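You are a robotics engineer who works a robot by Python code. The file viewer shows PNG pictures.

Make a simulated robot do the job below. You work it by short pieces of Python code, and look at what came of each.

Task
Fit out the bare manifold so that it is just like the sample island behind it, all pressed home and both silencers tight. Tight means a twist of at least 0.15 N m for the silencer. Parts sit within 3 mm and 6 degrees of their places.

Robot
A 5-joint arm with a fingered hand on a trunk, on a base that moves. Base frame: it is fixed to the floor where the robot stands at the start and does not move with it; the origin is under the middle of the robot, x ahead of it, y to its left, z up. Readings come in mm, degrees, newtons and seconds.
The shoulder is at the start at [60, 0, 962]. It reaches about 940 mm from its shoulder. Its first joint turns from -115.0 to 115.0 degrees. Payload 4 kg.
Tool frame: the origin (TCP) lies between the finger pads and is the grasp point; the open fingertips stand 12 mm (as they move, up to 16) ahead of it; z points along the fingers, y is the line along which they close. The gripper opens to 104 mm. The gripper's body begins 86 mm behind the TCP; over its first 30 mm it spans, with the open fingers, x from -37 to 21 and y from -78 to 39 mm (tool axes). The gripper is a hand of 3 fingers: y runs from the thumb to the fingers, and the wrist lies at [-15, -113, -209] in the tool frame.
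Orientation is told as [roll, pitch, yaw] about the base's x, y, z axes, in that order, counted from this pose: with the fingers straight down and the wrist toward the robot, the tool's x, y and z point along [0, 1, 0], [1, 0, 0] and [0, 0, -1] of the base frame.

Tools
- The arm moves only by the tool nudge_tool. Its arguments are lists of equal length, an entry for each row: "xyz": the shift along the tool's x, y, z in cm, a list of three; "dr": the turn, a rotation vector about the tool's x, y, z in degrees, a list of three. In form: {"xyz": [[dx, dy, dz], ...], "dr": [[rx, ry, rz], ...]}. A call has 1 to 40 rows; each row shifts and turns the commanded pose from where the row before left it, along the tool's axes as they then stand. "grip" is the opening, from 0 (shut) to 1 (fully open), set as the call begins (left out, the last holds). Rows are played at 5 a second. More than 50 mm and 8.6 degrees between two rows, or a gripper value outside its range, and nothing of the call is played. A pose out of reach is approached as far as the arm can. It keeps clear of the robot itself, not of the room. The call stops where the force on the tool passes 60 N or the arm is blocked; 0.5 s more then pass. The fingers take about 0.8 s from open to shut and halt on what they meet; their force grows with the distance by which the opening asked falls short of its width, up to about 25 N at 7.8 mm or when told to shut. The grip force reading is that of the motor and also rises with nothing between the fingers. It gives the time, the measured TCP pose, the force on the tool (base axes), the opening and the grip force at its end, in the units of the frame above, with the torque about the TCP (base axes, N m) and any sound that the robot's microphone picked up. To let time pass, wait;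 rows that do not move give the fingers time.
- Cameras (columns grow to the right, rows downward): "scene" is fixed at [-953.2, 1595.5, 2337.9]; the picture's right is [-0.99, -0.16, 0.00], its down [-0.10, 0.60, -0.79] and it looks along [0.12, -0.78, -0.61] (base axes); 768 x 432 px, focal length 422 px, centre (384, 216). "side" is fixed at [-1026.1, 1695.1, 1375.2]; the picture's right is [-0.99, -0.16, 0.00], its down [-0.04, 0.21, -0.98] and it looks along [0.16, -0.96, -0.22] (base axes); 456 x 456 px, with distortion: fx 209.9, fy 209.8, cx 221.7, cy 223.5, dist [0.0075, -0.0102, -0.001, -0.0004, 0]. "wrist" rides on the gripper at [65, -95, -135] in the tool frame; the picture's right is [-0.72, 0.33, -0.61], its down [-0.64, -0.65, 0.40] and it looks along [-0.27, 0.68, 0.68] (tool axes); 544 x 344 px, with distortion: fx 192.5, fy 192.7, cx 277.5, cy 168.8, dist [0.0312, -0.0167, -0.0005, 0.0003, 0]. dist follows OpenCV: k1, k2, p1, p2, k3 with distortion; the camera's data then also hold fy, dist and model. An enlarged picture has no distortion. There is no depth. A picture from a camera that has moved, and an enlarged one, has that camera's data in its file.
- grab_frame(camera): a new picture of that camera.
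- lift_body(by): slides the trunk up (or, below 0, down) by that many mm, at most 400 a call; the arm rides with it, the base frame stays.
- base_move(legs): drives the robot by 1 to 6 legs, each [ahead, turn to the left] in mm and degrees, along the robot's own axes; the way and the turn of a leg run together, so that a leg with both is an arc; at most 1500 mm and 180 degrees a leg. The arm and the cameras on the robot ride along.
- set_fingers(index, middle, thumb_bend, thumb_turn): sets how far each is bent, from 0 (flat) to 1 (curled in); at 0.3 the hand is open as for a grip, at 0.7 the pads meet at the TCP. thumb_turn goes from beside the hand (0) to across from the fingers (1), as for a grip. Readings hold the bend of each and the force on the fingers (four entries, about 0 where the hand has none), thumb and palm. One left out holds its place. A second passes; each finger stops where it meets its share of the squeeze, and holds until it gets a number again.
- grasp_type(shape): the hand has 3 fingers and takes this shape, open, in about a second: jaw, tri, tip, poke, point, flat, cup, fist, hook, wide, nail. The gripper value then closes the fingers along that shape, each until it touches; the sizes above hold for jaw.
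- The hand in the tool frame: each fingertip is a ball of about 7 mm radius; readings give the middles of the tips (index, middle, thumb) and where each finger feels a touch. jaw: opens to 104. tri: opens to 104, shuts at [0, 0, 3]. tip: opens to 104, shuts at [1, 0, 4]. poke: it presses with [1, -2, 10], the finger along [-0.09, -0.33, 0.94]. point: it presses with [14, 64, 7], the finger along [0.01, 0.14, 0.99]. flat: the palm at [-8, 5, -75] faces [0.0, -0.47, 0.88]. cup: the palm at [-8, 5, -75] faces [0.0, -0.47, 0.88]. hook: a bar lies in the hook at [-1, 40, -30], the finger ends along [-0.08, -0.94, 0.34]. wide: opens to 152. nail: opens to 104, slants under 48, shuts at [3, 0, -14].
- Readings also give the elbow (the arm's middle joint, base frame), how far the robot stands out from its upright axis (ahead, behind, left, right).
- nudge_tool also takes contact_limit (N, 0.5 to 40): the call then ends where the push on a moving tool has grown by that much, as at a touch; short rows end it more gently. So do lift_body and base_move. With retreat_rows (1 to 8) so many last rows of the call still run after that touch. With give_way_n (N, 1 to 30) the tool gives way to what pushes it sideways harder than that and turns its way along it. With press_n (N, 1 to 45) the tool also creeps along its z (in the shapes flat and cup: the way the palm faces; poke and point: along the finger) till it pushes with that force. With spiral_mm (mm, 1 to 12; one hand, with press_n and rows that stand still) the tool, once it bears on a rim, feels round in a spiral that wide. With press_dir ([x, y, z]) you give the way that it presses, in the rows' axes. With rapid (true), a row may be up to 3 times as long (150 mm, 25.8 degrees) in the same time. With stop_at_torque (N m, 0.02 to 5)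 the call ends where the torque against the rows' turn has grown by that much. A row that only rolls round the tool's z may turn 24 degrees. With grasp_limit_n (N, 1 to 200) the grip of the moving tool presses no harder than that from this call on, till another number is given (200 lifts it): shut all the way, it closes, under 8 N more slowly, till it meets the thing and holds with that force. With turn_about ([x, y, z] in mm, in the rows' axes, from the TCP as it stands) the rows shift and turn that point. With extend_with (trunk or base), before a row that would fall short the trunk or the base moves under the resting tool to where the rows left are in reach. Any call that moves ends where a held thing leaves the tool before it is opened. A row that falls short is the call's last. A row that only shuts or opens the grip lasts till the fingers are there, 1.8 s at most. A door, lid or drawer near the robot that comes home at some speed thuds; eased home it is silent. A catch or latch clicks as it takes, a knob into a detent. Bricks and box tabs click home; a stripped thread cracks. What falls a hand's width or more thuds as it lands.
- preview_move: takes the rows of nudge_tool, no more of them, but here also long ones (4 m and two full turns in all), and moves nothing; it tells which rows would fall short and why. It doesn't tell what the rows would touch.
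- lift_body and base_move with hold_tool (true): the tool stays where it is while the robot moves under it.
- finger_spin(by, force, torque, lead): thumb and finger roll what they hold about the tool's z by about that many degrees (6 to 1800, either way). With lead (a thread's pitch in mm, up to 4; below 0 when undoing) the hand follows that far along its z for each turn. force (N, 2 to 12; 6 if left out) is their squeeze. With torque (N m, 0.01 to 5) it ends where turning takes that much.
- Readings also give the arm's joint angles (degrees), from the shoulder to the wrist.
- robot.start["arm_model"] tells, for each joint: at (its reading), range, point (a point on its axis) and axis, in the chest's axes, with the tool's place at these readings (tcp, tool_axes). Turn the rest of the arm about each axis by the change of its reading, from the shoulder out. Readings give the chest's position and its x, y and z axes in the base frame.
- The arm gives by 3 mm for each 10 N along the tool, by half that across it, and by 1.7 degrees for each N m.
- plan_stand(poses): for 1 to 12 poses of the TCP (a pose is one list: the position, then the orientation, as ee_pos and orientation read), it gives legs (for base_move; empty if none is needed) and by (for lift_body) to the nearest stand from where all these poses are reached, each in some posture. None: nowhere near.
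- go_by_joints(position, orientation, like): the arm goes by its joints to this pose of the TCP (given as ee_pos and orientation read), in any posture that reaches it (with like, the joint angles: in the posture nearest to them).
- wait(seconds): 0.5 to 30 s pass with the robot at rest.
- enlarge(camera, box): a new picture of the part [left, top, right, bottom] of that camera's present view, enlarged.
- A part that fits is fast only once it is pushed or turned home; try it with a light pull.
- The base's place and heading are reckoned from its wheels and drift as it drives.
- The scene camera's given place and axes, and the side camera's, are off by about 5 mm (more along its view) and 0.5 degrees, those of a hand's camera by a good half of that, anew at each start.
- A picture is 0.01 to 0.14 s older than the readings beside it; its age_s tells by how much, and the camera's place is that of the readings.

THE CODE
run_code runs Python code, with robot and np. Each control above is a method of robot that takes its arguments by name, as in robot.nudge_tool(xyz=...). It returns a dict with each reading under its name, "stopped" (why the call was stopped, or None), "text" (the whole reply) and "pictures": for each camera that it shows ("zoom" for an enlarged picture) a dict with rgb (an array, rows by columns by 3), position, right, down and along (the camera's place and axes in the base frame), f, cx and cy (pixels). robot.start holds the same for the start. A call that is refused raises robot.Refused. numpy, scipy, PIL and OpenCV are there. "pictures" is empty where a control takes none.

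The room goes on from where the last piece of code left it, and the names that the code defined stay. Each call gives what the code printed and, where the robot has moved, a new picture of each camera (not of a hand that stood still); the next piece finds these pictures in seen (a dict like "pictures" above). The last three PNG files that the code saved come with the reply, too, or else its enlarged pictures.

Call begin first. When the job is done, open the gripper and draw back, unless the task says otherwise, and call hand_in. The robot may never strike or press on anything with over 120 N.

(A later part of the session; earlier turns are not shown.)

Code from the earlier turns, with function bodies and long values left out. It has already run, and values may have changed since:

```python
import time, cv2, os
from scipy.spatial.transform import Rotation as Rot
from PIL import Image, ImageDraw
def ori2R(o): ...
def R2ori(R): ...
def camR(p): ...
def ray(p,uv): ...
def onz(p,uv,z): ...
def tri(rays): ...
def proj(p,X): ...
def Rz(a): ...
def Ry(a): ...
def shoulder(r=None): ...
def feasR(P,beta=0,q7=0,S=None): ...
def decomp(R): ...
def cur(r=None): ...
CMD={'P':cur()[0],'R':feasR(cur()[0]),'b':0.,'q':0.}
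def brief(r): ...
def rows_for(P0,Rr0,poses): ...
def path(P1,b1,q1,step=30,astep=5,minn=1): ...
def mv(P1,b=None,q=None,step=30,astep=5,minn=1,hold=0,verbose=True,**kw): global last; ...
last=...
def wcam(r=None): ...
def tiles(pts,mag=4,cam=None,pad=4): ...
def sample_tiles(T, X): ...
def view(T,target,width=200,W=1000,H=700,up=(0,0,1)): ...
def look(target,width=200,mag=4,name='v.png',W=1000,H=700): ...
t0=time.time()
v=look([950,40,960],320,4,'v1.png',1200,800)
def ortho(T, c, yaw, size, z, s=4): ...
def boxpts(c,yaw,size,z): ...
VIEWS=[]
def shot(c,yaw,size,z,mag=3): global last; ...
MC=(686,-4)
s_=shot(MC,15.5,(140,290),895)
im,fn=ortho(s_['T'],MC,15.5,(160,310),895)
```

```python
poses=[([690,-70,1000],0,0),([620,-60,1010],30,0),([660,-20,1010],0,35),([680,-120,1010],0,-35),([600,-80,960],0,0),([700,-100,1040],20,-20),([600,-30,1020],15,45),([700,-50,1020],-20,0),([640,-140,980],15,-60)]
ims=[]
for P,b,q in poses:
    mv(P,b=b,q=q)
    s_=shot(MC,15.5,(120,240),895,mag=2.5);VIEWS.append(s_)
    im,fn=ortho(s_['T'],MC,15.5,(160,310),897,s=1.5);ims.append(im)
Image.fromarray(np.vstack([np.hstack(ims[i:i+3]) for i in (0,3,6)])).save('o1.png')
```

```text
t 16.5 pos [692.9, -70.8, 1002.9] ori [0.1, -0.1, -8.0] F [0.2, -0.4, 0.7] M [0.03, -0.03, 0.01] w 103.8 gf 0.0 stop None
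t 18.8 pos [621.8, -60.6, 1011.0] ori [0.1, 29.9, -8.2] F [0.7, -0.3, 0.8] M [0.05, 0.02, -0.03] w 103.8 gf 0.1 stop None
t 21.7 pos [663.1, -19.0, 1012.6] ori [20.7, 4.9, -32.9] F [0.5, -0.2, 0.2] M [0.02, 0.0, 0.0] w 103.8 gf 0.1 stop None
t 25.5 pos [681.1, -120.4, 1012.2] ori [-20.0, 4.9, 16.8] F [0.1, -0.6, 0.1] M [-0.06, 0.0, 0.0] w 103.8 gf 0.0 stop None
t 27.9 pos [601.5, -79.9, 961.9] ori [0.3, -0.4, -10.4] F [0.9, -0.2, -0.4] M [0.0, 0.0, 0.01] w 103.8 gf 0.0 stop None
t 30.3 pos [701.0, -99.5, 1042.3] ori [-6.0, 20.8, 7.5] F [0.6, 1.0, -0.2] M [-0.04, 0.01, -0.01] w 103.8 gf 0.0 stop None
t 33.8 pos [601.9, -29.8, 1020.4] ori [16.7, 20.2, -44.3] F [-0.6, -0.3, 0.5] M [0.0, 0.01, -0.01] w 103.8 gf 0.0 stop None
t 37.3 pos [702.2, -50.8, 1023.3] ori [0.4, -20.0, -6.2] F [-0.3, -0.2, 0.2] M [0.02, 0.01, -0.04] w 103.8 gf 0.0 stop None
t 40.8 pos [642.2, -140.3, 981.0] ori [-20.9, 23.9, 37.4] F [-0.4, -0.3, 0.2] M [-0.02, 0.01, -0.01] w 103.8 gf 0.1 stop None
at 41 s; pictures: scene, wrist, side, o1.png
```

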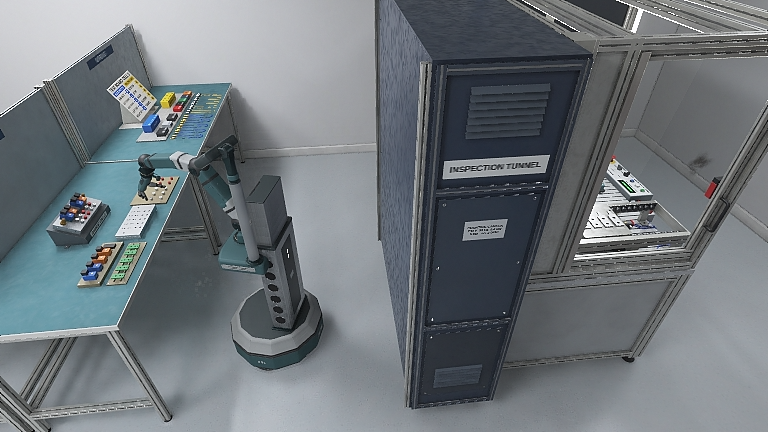

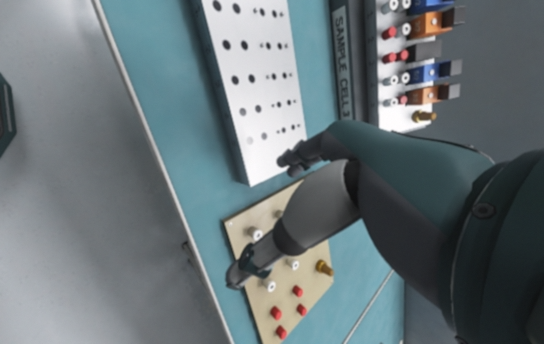

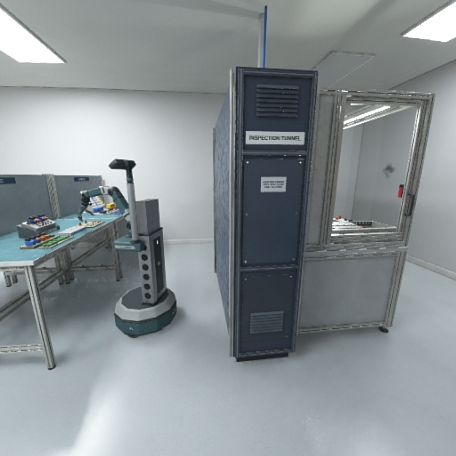

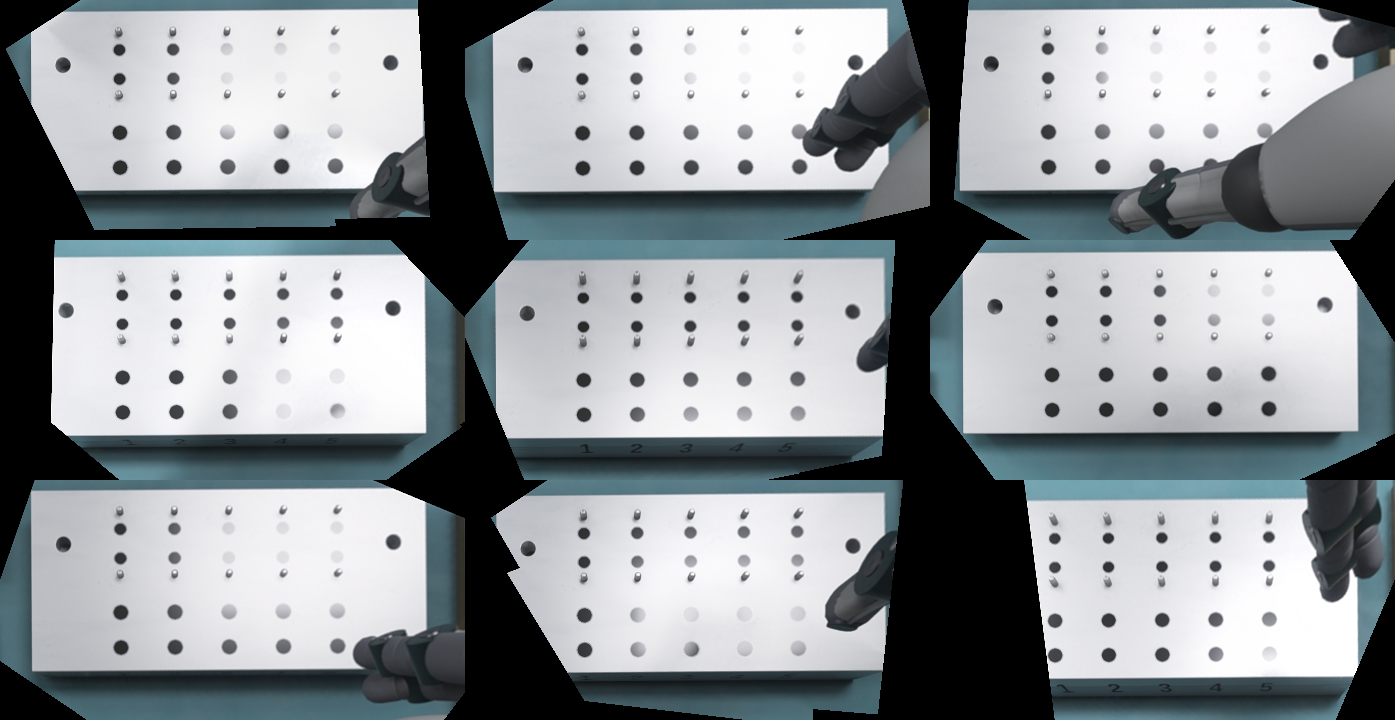

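```python
from scipy.optimize import least_squares
from scipy import ndimage as ndi
def mk_holes(p=36,a=9.7,b=-45.5,c=-68.5,d=109.5):
    H=[]
    for i in range(5):
        y=(2-i)*p
        H+=[(a,y,0,3.8),(-a,y,0,3.8),(b,y,0,4.8),(c,y,0,4.8)]
    H+=[(0,d,0,5),(0,-d,0,5)]
    return np.array(H,float)
HOLES=mk_holes()
def fitcircle(g,c,r,tol,pol=1,it=2):
    # g gray float ; pol=1 dark inside ; returns centre (pixel-corner coords), radius, rms, strength, inlier frac
    c=np.array(c,float);th=np.linspace(0,2*np.pi,48,endpoint=False)
    for k in range(it):
        rs=np.arange(max(1,r-tol),r+tol,0.25)
        X=c[0]+np.cos(th)[:,None]*rs;Y=c[1]+np.sin(th)[:,None]*rs
        pr=ndi.map_coordinates(g,[Y-.5,X-.5],order=1,mode='nearest')
        d=ndi.gaussian_filter1d(pr,3,axis=1,order=1,mode='nearest')*4
        d=d*pol if pol else np.abs(d)
        j=d.argmax(1);st=d.max(1);rr=rs[j]
        pts=np.c_[c[0]+np.cos(th)*rr,c[1]+np.sin(th)*rr]
        f=lambda x:np.hypot(pts[:,0]-x[0],pts[:,1]-x[1])-x[2]
        s=least_squares(f,[c[0],c[1],r],loss='cauchy',f_scale=0.6);c=s.x[:2];r=s.x[2];tol=max(3,tol*0.6)
    e=f(s.x)
    return c,r,float(np.median(np.abs(e))),float(np.median(st)),float((np.abs(e)<1.2).mean())
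def gray(im): return ndi.gaussian_filter(im.astype(np.float32).mean(2),0.8)
def hole_obs(T,Mp,Myaw,holes,s=4,search=12,size=(150,290),cen=(-25,0)):
    c=np.array(Mp)+Rz(Myaw)@[cen[0],cen[1],0]
    im,fn=ortho(T,c,Myaw,size,Mp[2],s);g=gray(im);H,W=g.shape
    uv=np.c_[W/2-(holes[:,1]-cen[1])*s,H/2-(holes[:,0]-cen[0])*s]
    g2=np.log(g+20);resp=ndi.gaussian_filter(g2,5.0*s/1.0)-ndi.gaussian_filter(g2,2.0*s)
    valid=ndi.minimum_filter(g,int(11*s))>3; resp=np.clip(resp,-.1,.15)*valid
    best=None
    dd=np.arange(-search*s,search*s+1,2)
    DU,DV=np.meshgrid(dd,dd)
    sc=sum(ndi.map_coordinates(resp,[v+DV,u+DU],order=1) for u,v in uv)
    k=np.unravel_index(sc.argmax(),sc.shape);off=np.array([DU[k],DV[k]])
    obs=[]
    for i,(p,h) in enumerate(zip(uv+off,holes)):
        if not(0<p[0]<W and 0<p[1]<H):continue
        cc,r,e,st,fr=fitcircle(g,p,h[3]*s,2.2*s,it=3)
        if fr>0.85 and e<0.55 and abs(r/s-h[3])<0.5 and st>1.5 and np.linalg.norm(cc-p)<3*s:
            X=fn(*cc);y=(X-T[0]['position'])@camR(T[0]);obs.append((i,y[:2]/y[2],r/s))
            cv2.circle(im,(int(cc[0]),int(cc[1])),int(r),(255,0,0),1)
    return obs,im
Mp0=np.array([686,-4,897.])+Rz(15.5)@[37,3,0]
for V in VIEWS:
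    V['obs'],im=hole_obs(V['T'],Mp0,15.8,HOLES)
    print(len(V['obs']),[o[0] for o in V['obs']])
    P,R=cur(V['r']);c=V['cam'];print('  ',R.T@(c['position']-P),(R.T@camR(c)).ravel().round(4))
Image.fromarray(im).save('o1.png')
```

```text
22 [0, 1, 2, 3, 4, 5, 6, 7, 8, 9, 10, 11, 12, 13, 14, 15, 16, 17, 18, 19, 20, 21]
   [  64.7   -96.42 -133.98] [-0.72 -0.64 -0.27  0.33 -0.65  0.68 -0.61  0.4   0.68]
22 [0, 1, 2, 3, 4, 5, 6, 7, 8, 9, 10, 11, 12, 13, 14, 15, 16, 17, 18, 19, 20, 21]
   [  65.01  -93.59 -134.85] [-0.72 -0.64 -0.27  0.33 -0.65  0.68 -0.61  0.41  0.68]
21 [0, 1, 2, 3, 4, 5, 6, 7, 8, 9, 10, 11, 12, 13, 14, 15, 16, 17, 19, 20, 21]
   [  65.58  -95.26 -134.29] [-0.72 -0.64 -0.27  0.33 -0.65  0.68 -0.61  0.4   0.68]
19 [0, 1, 2, 3, 4, 5, 6, 7, 8, 9, 10, 12, 13, 14, 16, 17, 18, 20, 21]
   [  63.17  -94.87 -134.92] [-0.72 -0.64 -0.27  0.33 -0.65  0.68 -0.61  0.4   0.68]
22 [0, 1, 2, 3, 4, 5, 6, 7, 8, 9, 10, 11, 12, 13, 14, 15, 16, 17, 18, 19, 20, 21]
   [  64.55  -94.17 -134.  ] [-0.72 -0.64 -0.27  0.32 -0.65  0.69 -0.61  0.41  0.68]
0 []
   [  65.5   -94.62 -134.36] [-0.72 -0.64 -0.27  0.33 -0.65  0.68 -0.61  0.4   0.68]
22 [0, 1, 2, 3, 4, 5, 6, 7, 8, 9, 10, 11, 12, 13, 14, 15, 16, 17, 18, 19, 20, 21]
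   [  63.82  -96.06 -133.62] [-0.72 -0.64 -0.27  0.33 -0.65  0.68 -0.61  0.4   0.68]
22 [0, 1, 2, 3, 4, 5, 6, 7, 8, 9, 10, 11, 12, 13, 14, 15, 16, 17, 18, 19, 20, 21]
   [  64.12  -94.21 -134.29] [-0.72 -0.64 -0.27  0.33 -0.65  0.68 -0.61  0.4   0.68]
22 [0, 1, 2, 3, 4, 5, 6, 7, 8, 9, 10, 11, 12, 13, 14, 15, 16, 17, 18, 19, 20, 21]
   [  64.74  -95.15 -132.19] [-0.72 -0.64 -0.27  0.33 -0.65  0.69 -0.62  0.4   0.68]
7 [2, 6, 10, 11, 14, 15, 18]
   [  63.81  -94.15 -134.85] [-0.72 -0.64 -0.27  0.33 -0.65  0.69 -0.61  0.4   0.68]
at 41 s; pictures: o1.png
```

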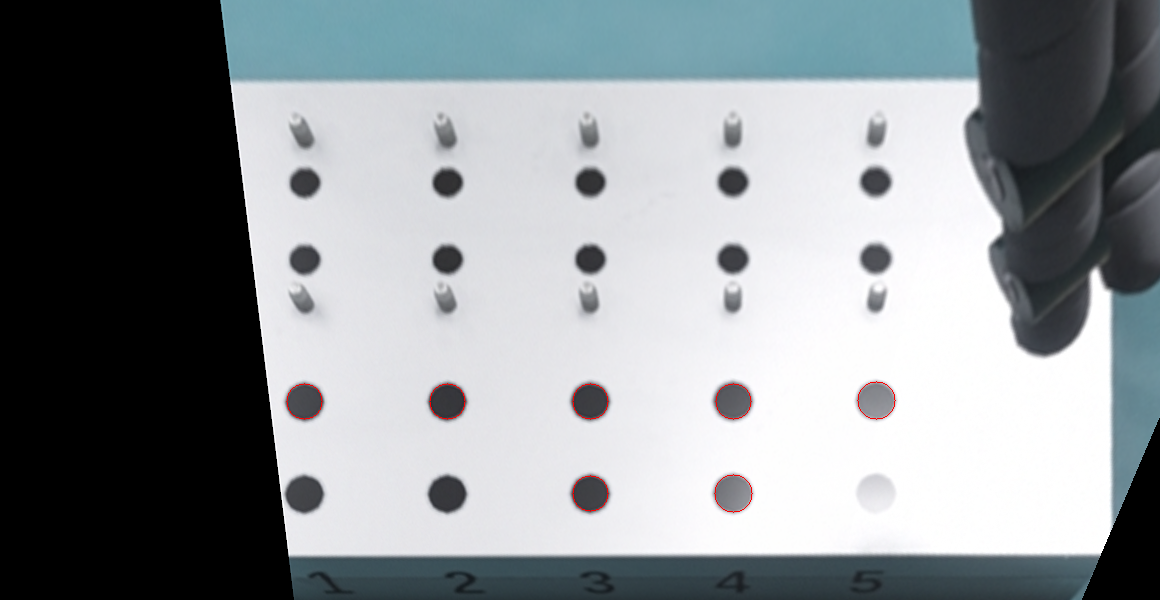

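```python
V=VIEWS[1];Xs=[]
for i,xy,r in V['obs']:
    d=camR(V['T'][0])@np.r_[xy,1];o=V['T'][0]['position'];Xs.append(o+d*(897-o[2])/d[2]-Rz(15.8)@HOLES[i,:3])
Mp0=np.mean(Xs,0);print(Mp0)
for V in VIEWS:
    V['obs'],im=hole_obs(V['T'],Mp0,15.8,HOLES,search=7);print(len(V['obs']),end=' ')
def rv(x): return Rot.from_rotvec(np.radians(x)).as_matrix()
def pnp(obs,holes,R0_,t0_):
    # camera pose in manifold frame
    idx=[o[0] for o in obs];xy=np.array([o[1] for o in obs])
    def f(x):
        R=R0_@rv(x[3:]);Y=(holes[idx,:3]-(t0_+x[:3]))@R
        return ((Y[:,:2]/Y[:,2:]-xy)*1000).ravel()
    s=least_squares(f,np.zeros(6),loss='soft_l1',f_scale=0.5)
    return R0_@rv(s.x[3:]),t0_+s.x[:3],np.sqrt(np.mean(f(s.x)**2))
nV=len(VIEWS)
def unpack(x):
    return x[:3],x[3:6],x[6:9],x[9],x[10:15],x[15:].reshape(nV,6)
def res(x):
    dt,dr,Mp,my,hp,nz=unpack(x);Hh=mk_holes(*hp);out=[]
    Xw=Hh[:,:3]@Rz(my).T+Mp
    for V,n in zip(VIEWS,nz):
        c=V['T'][0];Rc=camR(c);o=c['position']+Rc@dt+n[:3];R=rv(n[3:])@Rc@rv(dr)
        idx=[q[0] for q in V['obs']];xy=np.array([q[1] for q in V['obs']])
        Y=(Xw[idx]-o)@R;out.append(((Y[:,:2]/Y[:,2:]-xy)/0.0004).ravel())
        out.append(n[:3]/0.5);out.append(n[3:]/0.08)
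    out.append(dt/3);out.append(dr/0.4)
    return np.concatenate(out)
x0=np.r_[np.zeros(6),Mp0,15.8,36,9.7,-45.5,-68.5,109.5,np.zeros(6*nV)]
s=least_squares(res,x0,loss='soft_l1');dt,dr,Mp,my,hp,nz=unpack(s.x)
cov=np.linalg.inv(s.jac.T@s.jac);sd=np.sqrt(np.diag(cov))
print('\n',dt,dr,Mp,my,hp);print(sd[:15]);print(nz);print(np.sqrt(np.mean(s.fun**2)))
```

```text
[721.11   9.49 897.  ]
22 22 21 19 22 0 22 22 22 9 Traceback (most recent call last):
  File "code12", line 31, in <module>
    s=least_squares(res,x0,loss='soft_l1');dt,dr,Mp,my,hp,nz=unpack(s.x)
  File "code12", line 26, in res
    Y=(Xw[idx]-o)@R;out.append(((Y[:,:2]/Y[:,2:]-xy)/0.0004).ravel())
                                 ~~~~~~~~~~~~~~~^~~
ValueError: operands could not be broadcast together with shapes (0,2) (0,)
at 41 s; pictures: none, as the robot has not moved
```

```python
V=VIEWS[5]
ob,im=hole_obs(V['T'],Mp0,15.8,HOLES,search=7)
g=gray(im);H,W=g.shape
uv=np.c_[W/2-(HOLES[:,1])*4,H/2-(HOLES[:,0]+25)*4]
for p in uv: cv2.drawMarker(im,(int(p[0]),int(p[1])),(255,0,0),0,8)
Image.fromarray(im).save('o1.png')
for p,h in list(zip(uv,HOLES))[:6]: print(p,fitcircle(g,p+[0,12],h[3]*4,9,it=3))
```

```text
[292.  161.2] (array([289.91, 183.14]), np.float64(14.639171704331192), 0.21148107119338544, 29.18230438232422, 1.0)
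[292.  238.8] (array([290.03, 259.99]), np.float64(14.78526964304129), 0.23529523797746776, 30.50301742553711, 1.0)
[292. 382.] (array([290.08, 401.98]), np.float64(18.69885268268096), 0.2380418614410189, 33.160945892333984, 1.0)
[292. 474.] (array([290.18, 494.3 ]), np.float64(18.821314324029416), 0.22367727681736937, 35.22853088378906, 1.0)
[436.  161.2] (array([432.43, 183.11]), np.float64(14.678018695368714), 0.24563757640079587, 27.652442932128906, 1.0)
[436.  238.8] (array([432.59, 259.95]), np.float64(14.885557987004132), 0.2079715811224112, 29.063941955566406, 1.0)
at 41 s; pictures: o1.png
```

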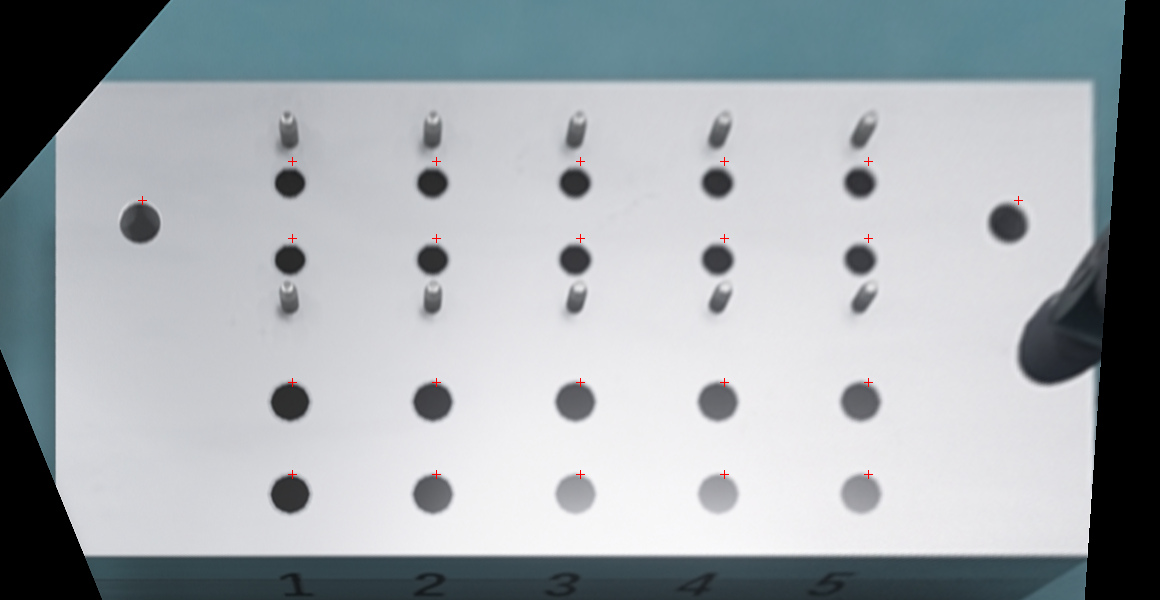

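```python
def disc_resp(g,r):
    n=int(r*1.55);yy,xx=np.mgrid[-n:n+1,-n:n+1];t=np.clip(np.hypot(xx,yy)-r+.5,0,1).astype(np.float32)
    gp=cv2.copyMakeBorder(g.astype(np.float32),n,n,n,n,cv2.BORDER_REPLICATE)
    return np.nan_to_num(cv2.matchTemplate(gp+np.random.randn(*gp.shape).astype(np.float32)*0.5,t,cv2.TM_CCOEFF_NORMED))
def hole_obs(T,Mp,Myaw,holes,s=4,search=12,size=(150,290),cen=(-25,0),draw=True):
    c=np.array(Mp)+Rz(Myaw)@[cen[0],cen[1],0]
    im,fn=ortho(T,c,Myaw,size,Mp[2],s);g=gray(im);H,W=g.shape
    uv=np.c_[W/2-(holes[:,1]-cen[1])*s,H/2-(holes[:,0]-cen[0])*s]
    rs={r:np.clip(disc_resp(g,r*s),0,1)**3 for r in set(holes[:,3])}
    dd=np.arange(-search*s,search*s+1,2);DU,DV=np.meshgrid(dd,dd)
    sc=sum(ndi.map_coordinates(rs[h[3]],[v+DV,u+DU],order=1) for (u,v),h in zip(uv,holes))
    k=np.unravel_index(sc.argmax(),sc.shape);off=np.array([DU[k],DV[k]])
    obs=[]
    for i,(p,h) in enumerate(zip(uv+off,holes)):
        if not(0<p[0]<W and 0<p[1]<H):continue
        cc,r,e,st,fr=fitcircle(g,p,h[3]*s,2.0*s,it=3)
        if fr>0.85 and e<0.55 and abs(r/s-h[3])<0.5 and st>1.5 and np.linalg.norm(cc-p)<3*s:
            X=fn(*cc);y=(X-T[0]['position'])@camR(T[0]);obs.append((i,y[:2]/y[2],r/s))
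            if draw: cv2.circle(im,(int(cc[0]),int(cc[1])),int(r),(255,0,0),1)
    return obs,im
for V in VIEWS:
    V['obs'],im=hole_obs(V['T'],Mp0,15.8,HOLES,search=9);print(len(V['obs']),end=' ')
s=least_squares(res,x0,loss='soft_l1');dt,dr,Mp,my,hp,nz=unpack(s.x)
cov=np.linalg.inv(s.jac.T@s.jac);sd=np.sqrt(np.diag(cov))
print('\n',dt,dr,Mp,my,hp);print(sd[:15]);print(nz);print(np.sqrt(np.mean(s.fun**2)))
```

```text
22 22 21 19 22 22 22 22 22 20 
 [1.34 0.1  0.24] [0.01 0.16 0.23] [724.72   7.83 891.06] 15.681329023923263 [ 36.91   9.98 -46.83 -70.77 112.6 ]
[0.55 0.52 1.09 0.07 0.05 0.09 0.73 0.57 1.4  0.11 0.19 0.05 0.24 0.36 0.58]
[[ 0.06 -0.19 -0.69 -0.02 -0.02  0.  ]
 [-0.83 -0.11  0.26 -0.05  0.02 -0.03]
 [ 0.14 -0.68 -0.36 -0.01  0.02 -0.05]
 [ 0.06  0.13  0.   -0.02 -0.01  0.05]
 [-0.1  -0.18 -0.12  0.    0.02 -0.02]
 [ 0.88  0.13 -0.27 -0.02 -0.06  0.02]
 [ 0.26  0.47  0.08  0.06 -0.07  0.07]
 [-0.09  1.14  0.5   0.1  -0.01  0.02]
 [-0.32 -0.22  1.39  0.04  0.04 -0.05]
 [-0.04  0.01 -0.08 -0.   -0.02 -0.01]]
0.5683748703314082
at 41 s; pictures: none, as the robot has not moved
```

```python
HE={'dt':dt.copy(),'dr':dr.copy()}
HOLES=mk_holes(*hp);HOLES[:,3]*=1.027
MAN={'p':Mp.copy(),'yaw':float(my)}
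def fixcam(p):
    q=dict(p);Rc=camR(p);R=Rc@rv(HE['dr'])
    q['position']=np.array(p['position'])+Rc@HE['dt'];q['right'],q['down'],q['along']=R.T
    return q
def shot(c,yaw,size,z,mag=3,settle=0.6):
    global last
    if settle: last=robot.wait(seconds=settle)
    cam=wcam()
    T=tiles(boxpts(c,yaw,size,z),mag,cam)
    return dict(Traw=T,T=[fixcam(t) for t in T],cam=fixcam(cam),r=last,cmd=dict(CMD))
mv([600,-60,1040],b=0,q=0)
mv([560,200,1020],b=0,q=0)
TA=shot((600,310),17,(240,320),890,mag=2.5)
im,fn=ortho(TA['T'],(600,310),17,(260,340),890,s=3.5);Image.fromarray(im).save('o1.png')
mv([640,260,1030],b=15,q=0)
TB=shot((600,310),17,(240,320),890,mag=2.5)
im,fn=ortho(TB['T'],(600,310),17,(260,340),890,s=3.5);Image.fromarray(im).save('o2.png')
```

```text
t 44.3 pos [602.7, -61.0, 1041.9] ori [0.4, -0.2, -8.4] F [-1.0, 0.2, -0.1] M [-0.02, 0.01, 0.02] w 103.8 gf 0.1 stop None
t 46.6 pos [565.6, 201.3, 1022.0] ori [0.2, 0.0, 19.8] F [0.3, 0.5, 0.0] M [-0.01, -0.01, -0.01] w 103.8 gf 0.0 stop None
t 48.5 pos [643.4, 258.0, 1033.5] ori [-0.1, 14.7, 22.5] F [-0.3, 0.5, 0.3] M [0.02, -0.01, 0.01] w 103.8 gf 0.0 stop None
at 49 s; pictures: scene, wrist, side, o1.png, o2.png
```

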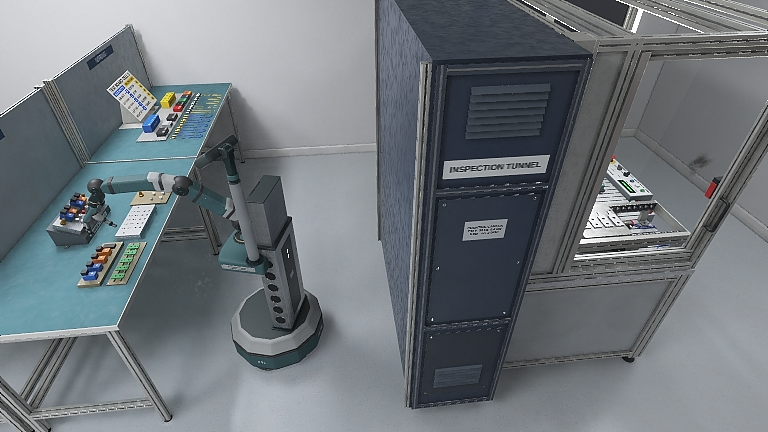

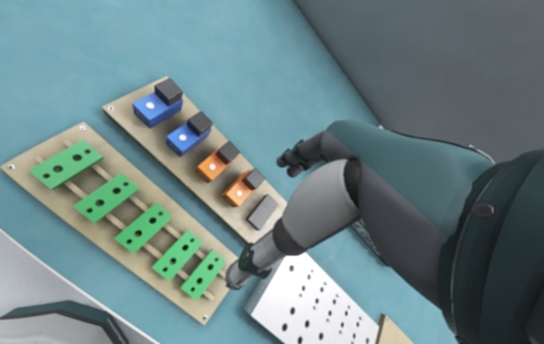

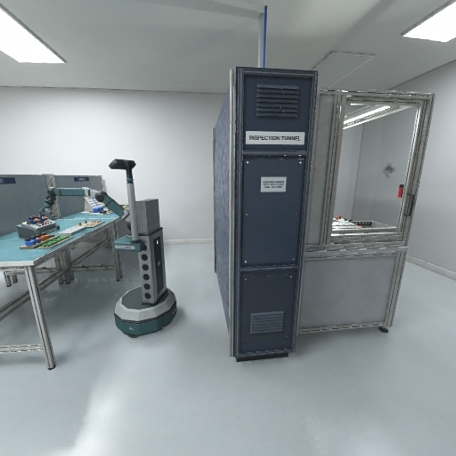

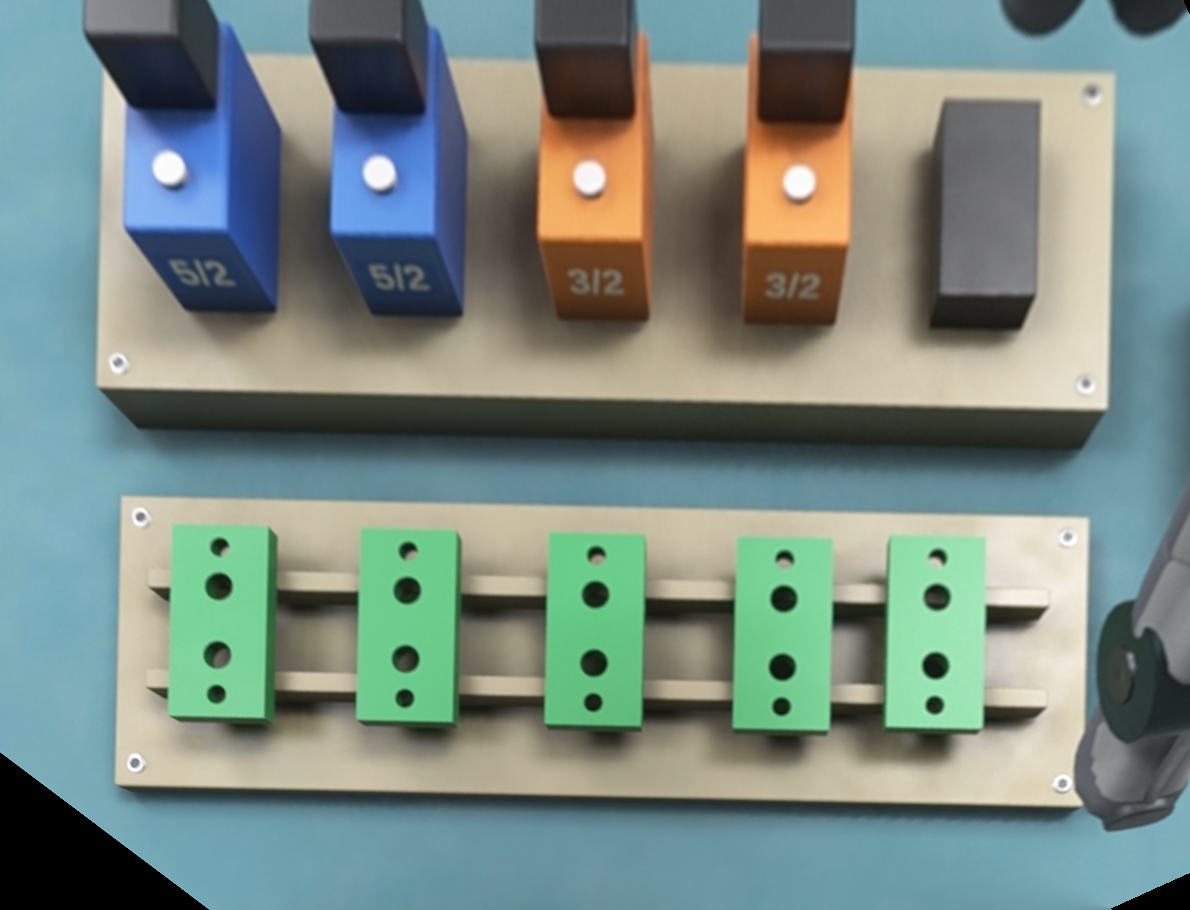

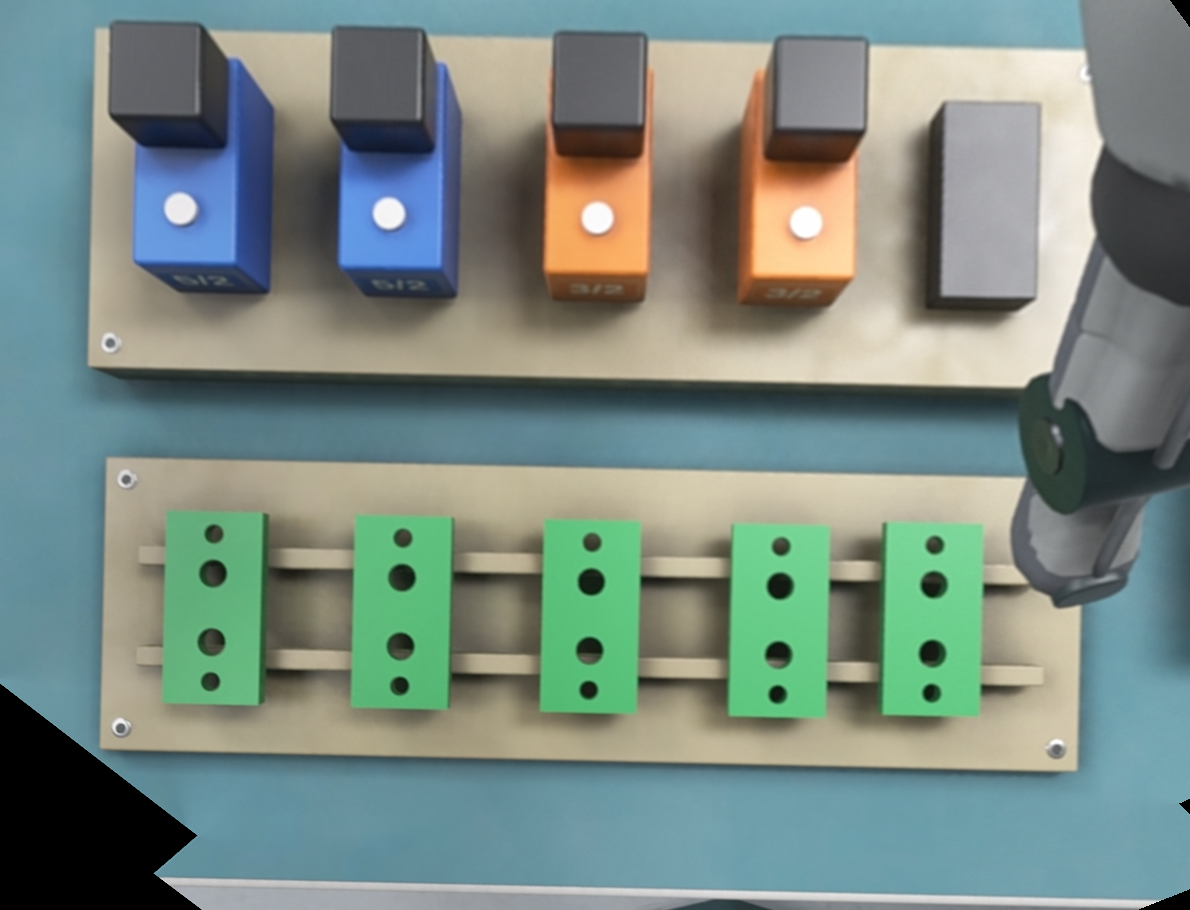

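```python
_,fa=ortho(TA['T'][:1],(600,310),17,(260,340),890,s=3.5)
def tri2(a,b,A=TA,B=TB,fn=fa):
    rs=[]
    for V,uv in((A,a),(B,b)):
        o=V['T'][0]['position'];d=fn(*uv)-o;rs.append((o,d/np.linalg.norm(d)))
    return tri(rs)
def toM(X): return (np.array(X)-MAN['p'])@Rz(MAN['yaw'])
def frM(X): return np.array(X,float)@Rz(MAN['yaw']).T+MAN['p']
for n,a,b in [('g1 pin back',(219.5,546.5),(214,533.5)),('g1 pin front',(216.5,693),(210.5,681)),('g3 pb',(596,555),(592,541.5)),('g3 pf',(593,702),(589,690)),('g5 pb',(937,557),(935,544.5)),('g5 pf',(934.5,705),(931.5,693)),
 ('g3 BL',(549,533),(544,519)),('g3 BR',(645,535),(641,521)),('g3 FL',(545,724),(540,711)),('g3 FR',(642,727),(637,713)),
 ('gt screw BL',(141,516),(127,479)),('gt screw FL',(136,763),(121,727)),('gt screw FR',(1063,783),(1057,749)),('rail',(1047,692),(1043,667)),
 ('vt screw FL',(119,363),(111,343)),('vt corner FL',(98,386),(88,366)),('vt corner BL',(105,52),(95,28)),
 ('v1 btn',(169,166),(180,208)),('v3 btn',(589,177),(597,217)),('v4 btn',(799,182),(806,222)),('v3 FL top',(538,235),(544,271)),('v3 FR top',(651,238),(649,273)),('v3 FL bot',(559,319),(553,299)),('v3 FR bot',(648,321),(644,301)),
 ('v1 BR top',(230,26),(242,61)),('v1 FR top',(229,230),(237,264)),('v1 FR bot',(276,312),(269,293)),('coil3 FL',(536,38),(554,123)),('coil3 FR',(633,40),(646,126)),
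 ('blank BL',(944,99),(944,101)),('blank BR',(1041,101),(1041,103)),('blank FL',(940,293),(940,296)),('blank FR',(1036,295),(1037,298)),('blank FL bot',(930,326),(925,307))]:
    X,e=tri2(a,b);print(n,X,toM(X),e)
```

```text
g1 pin back [546.26 410.41 881.97] [-63.01 435.84  -9.09] [0.15, 0.15]
g1 pin front [504.68 398.6  882.19] [-106.23  435.7    -8.87] [0.23, 0.23]
g3 pb [576.41 303.73 881.68] [-62.81 324.98  -9.38] [0.09, 0.09]
g3 pf [534.53 291.8  882.3 ] [-106.35  324.81   -8.76] [0.13, 0.13]
g5 pb [604.87 207.45 882.41] [-61.43 224.59  -8.65] [0.01, 0.01]
g5 pf [563.03 195.55 882.33] [-104.94  224.44   -8.73] [0.13, 0.13]
g3 BL [578.68 319.08 881.31] [-56.48 339.14  -9.75] [0.2, 0.2]
g3 BR [586.39 291.72 881.4 ] [-56.45 310.71  -9.66] [0.1, 0.1]
g3 FL [524.39 303.69 881.52] [-112.91  339.     -9.54] [0.21, 0.21]
g3 FR [532.08 276.21 880.86] [-112.93  310.46  -10.21] [0.22, 0.22]
gt screw BL [553.41 446.79 866.44] [-46.29 468.92 -24.62] [0.13, 0.13]
gt screw FL [479.56 426.55 865.46] [-122.87  469.4   -25.6 ] [0.19, 0.19]
gt screw FR [557.63 148.53 866.95] [-122.84  180.63  -24.11] [0.15, 0.15]
rail [580.18 163.02 873.81] [-97.21 188.48 -17.25] [0.05, 0.05]
vt screw FL [591.16 457.66 878.12] [ -7.01 469.18 -12.94] [0.14, 0.14]
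vt corner FL [582.76 462.07 877.92] [-13.9  475.7  -13.14] [0.39, 0.39]
vt corner BL [679.85 490.33 876.64] [ 87.21 476.68 -14.43] [0.3, 0.3]
v1 btn [628.34 433.29 911.08] [ 22.2  435.68  20.02] [0.3, 0.3]
v3 btn [658.67 326.94 910.16] [ 22.66 325.08  19.1 ] [0.15, 0.15]
v4 btn [673.58 273.39 910.27] [ 22.54 269.5   19.21] [0.05, 0.05]
v3 FL top [641.37 336.33 908.31] [  8.54 338.8   17.25] [0.36, 0.36]
v3 FR top [649.93 308.51 906.99] [  9.26 309.71  15.93] [1.27, 1.27]
v3 FL bot [642.04 335.9  878.16] [  9.07 338.21 -12.9 ] [0.16, 0.16]
v3 FR bot [649.2  310.07 878.39] [  8.98 311.4  -12.67] [0.07, 0.07]
v1 BR top [671.58 431.15 907.48] [ 63.26 421.93  16.42] [0.2, 0.2]
v1 FR top [619.23 416.   907.46] [  8.76 421.5   16.4 ] [0.32, 0.32]
v1 FR bot [618.97 416.82 878.84] [  8.73 422.35 -12.22] [0.16, 0.16]
coil3 FL [671.79 341.82 928.88] [ 39.32 335.87  37.82] [0.23, 0.23]
coil3 FR [677.99 319.38 928.88] [ 39.21 312.58  37.82] [0.65, 0.65]
blank BL [725.37 244.35 891.01] [ 64.55 227.55  -0.05] [0.04, 0.04]
blank BR [732.89 217.78 891.02] [ 64.61 199.93  -0.05] [0.03, 0.03]
blank FL [671.74 229.31 891.59] [  8.85 227.56   0.53] [0.06, 0.06]
blank FR [679.11 202.97 891.77] [  8.83 200.21   0.71] [0.08, 0.08]
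blank FL bot [672.   229.52 878.57] [  9.16 227.69 -12.49] [0.27, 0.27]
at 49 s; pictures: none, as the robot has not moved
```

```python
mv([640,-250,1040],b=0,q=0)
mv([650,-400,1010],b=0,q=0)
FA=shot((762,-305),15.7,(220,300),880,mag=2.5)
im,ff=ortho(FA['T'],(762,-305),15.7,(250,330),880,s=3.5);Image.fromarray(im).save('o1.png')
mv([730,-370,1030],b=0,q=-15)
FB=shot((762,-305),15.7,(220,300),880,mag=2.5)
im,ff=ortho(FB['T'],(762,-305),15.7,(250,330),880,s=3.5);Image.fromarray(im).save('o2.png')
```

```text
t 53.2 pos [641.9, -250.2, 1041.4] ori [0.4, -0.1, -25.0] F [-0.2, 0.2, 0.0] M [0.02, -0.04, -0.02] w 103.8 gf 0.1 stop None
t 54.9 pos [651.1, -399.7, 1011.8] ori [0.3, 0.1, -35.8] F [1.3, 0.0, 0.6] M [-0.01, -0.01, -0.04] w 103.8 gf 0.2 stop None
t 56.9 pos [711.2, -376.6, 1025.5] ori [-7.0, 0.7, -21.2] F [0.5, 0.7, 0.4] M [0.01, 0.01, 0.01] w 103.8 gf 0.0 stop None
at 57 s; pictures: scene, wrist, side, o1.png, o2.png
```

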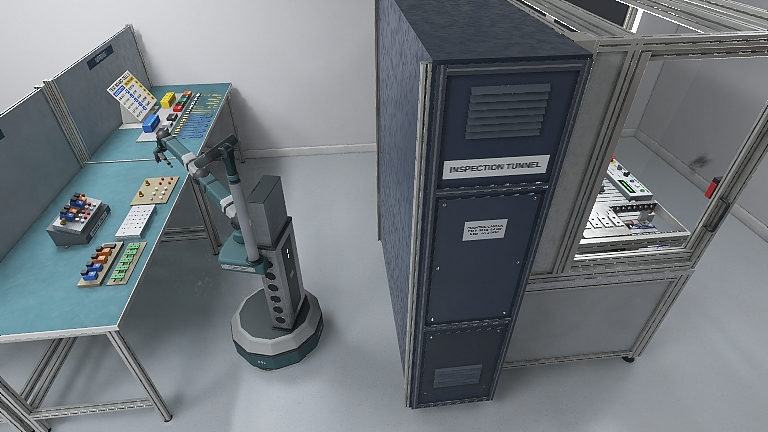

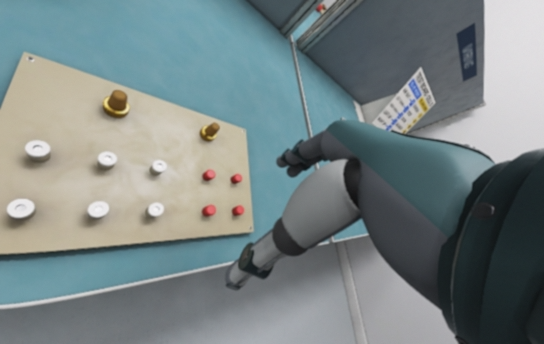

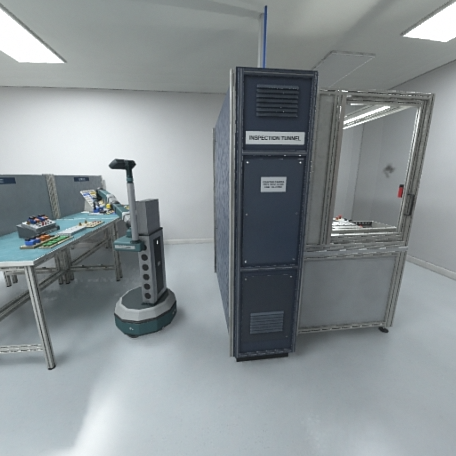

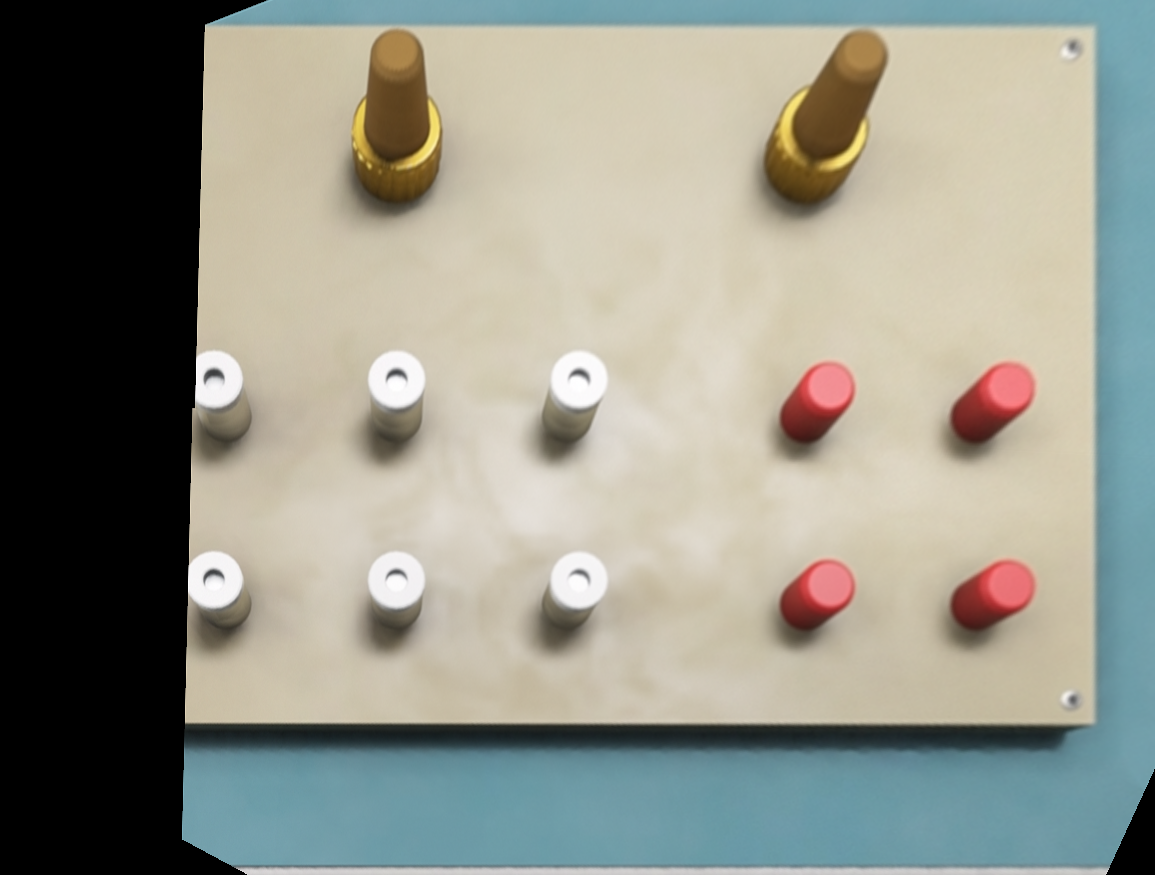

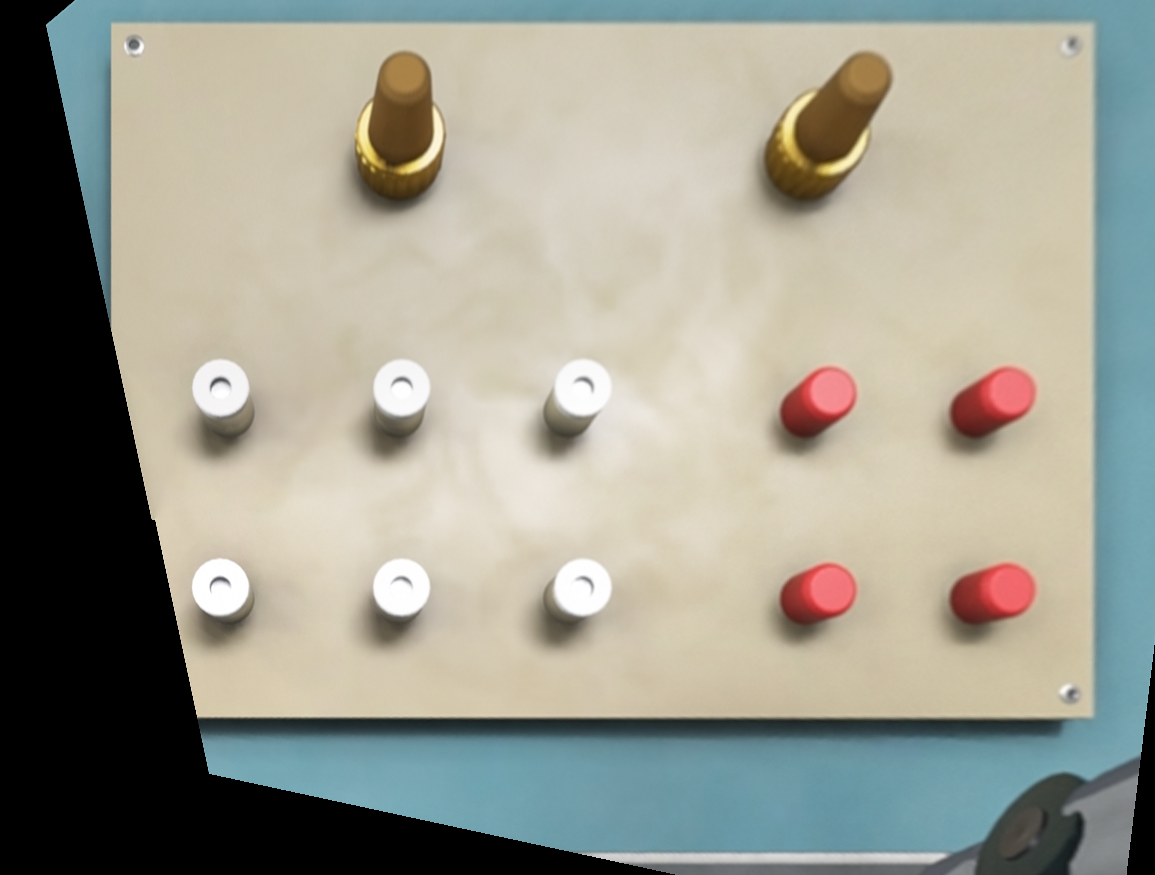

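```python
print(last['text'][:300])
def goj(P,b=0,q=0,verbose=True):
    global last
    R=feasR(P,b,q)
    last=robot.go_by_joints(position=[float(v) for v in P],orientation=[float(v) for v in R2ori(R)])
    CMD.update(P=np.array(P,float),R=R,b=b,q=q)
    if verbose: brief(last); print('   want',P,R2ori(R))
    return last
r=goj([650,-250,1010]);print(r['text'])
FC=shot((762,-305),15.7,(220,300),880,mag=2.5);brief(last)
im,ff=ortho(FC['T'],(762,-305),15.7,(250,330),880,s=3.5);Image.fromarray(im).save('o1.png')
```

```text
clock: 57.5
ee_pos: [711.4, -376.4, 1025.3]
orientation: [-6.9, 0.7, -21.2]
ft_force: [0.6, 0.4, -0.4]
mean force: [-0.05, -0.11, 0.28]
moment: [0.04, 0.02, -0.03]
gripper_width: 103.8
grip_force: 0.1
shape: jaw
bend: [0.3, 0.3, 0.3, 0.97]
finger forces: [0.1, 0.0, 0.0, 0.0, 0.0, 0.1]
fingertips: [[
t 59.7 pos [649.8, -249.7, 1009.7] ori [-0.1, -0.2, -24.1] F [0.0, -0.1, -0.1] M [0.0, 0.0, 0.02] w 103.8 gf 0.1 stop None
   want [650, -250, 1010] [  0.     0.   -24.28]
clock: 59.7
ee_pos: [649.8, -249.7, 1009.7]
orientation: [-0.1, -0.2, -24.1]
ft_force: [0.0, -0.1, -0.1]
moment: [0.0, 0.0, 0.02]
gripper_width: 103.8
grip_force: 0.1
shape: jaw
bend: [0.3, 0.3, 0.3, 0.97]
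finger forces: [0.1, 0.1, 0.0, 0.0, 0.0, 0.1]
fingertips: [[6.2, 57.6, 3.5], [-10.5, 58.6, 3.5], [0.2, -59.4, 1.4]]
joint angles: [24.3, 23.9, 0.0, 78.3, 0.0, 40.6, -0.3]
elbow: [217.3, -70.6, 1258.6]
trunk travel left (down, up): [-475.0, 515.0]
robot x, y, heading: [-2.7, -2.2, 0.1]
stands out: [718.0, 286.0, 326.0, 326.0]
chest position: [-0.0, -0.4, 961.8]
chest axes: [[1.0, 0.0, 0.0], [0.0, 1.0, 0.0], [0.0, 0.0, 1.0]]
t 60.3 pos [649.7, -249.7, 1009.5] ori [-0.1, -0.1, -24.1] F [0.9, 0.0, 0.0] M [0.02, 0.0, -0.03] w 103.8 gf 0.1 stop None
at 60 s; pictures: scene, wrist, side, o1.png
```

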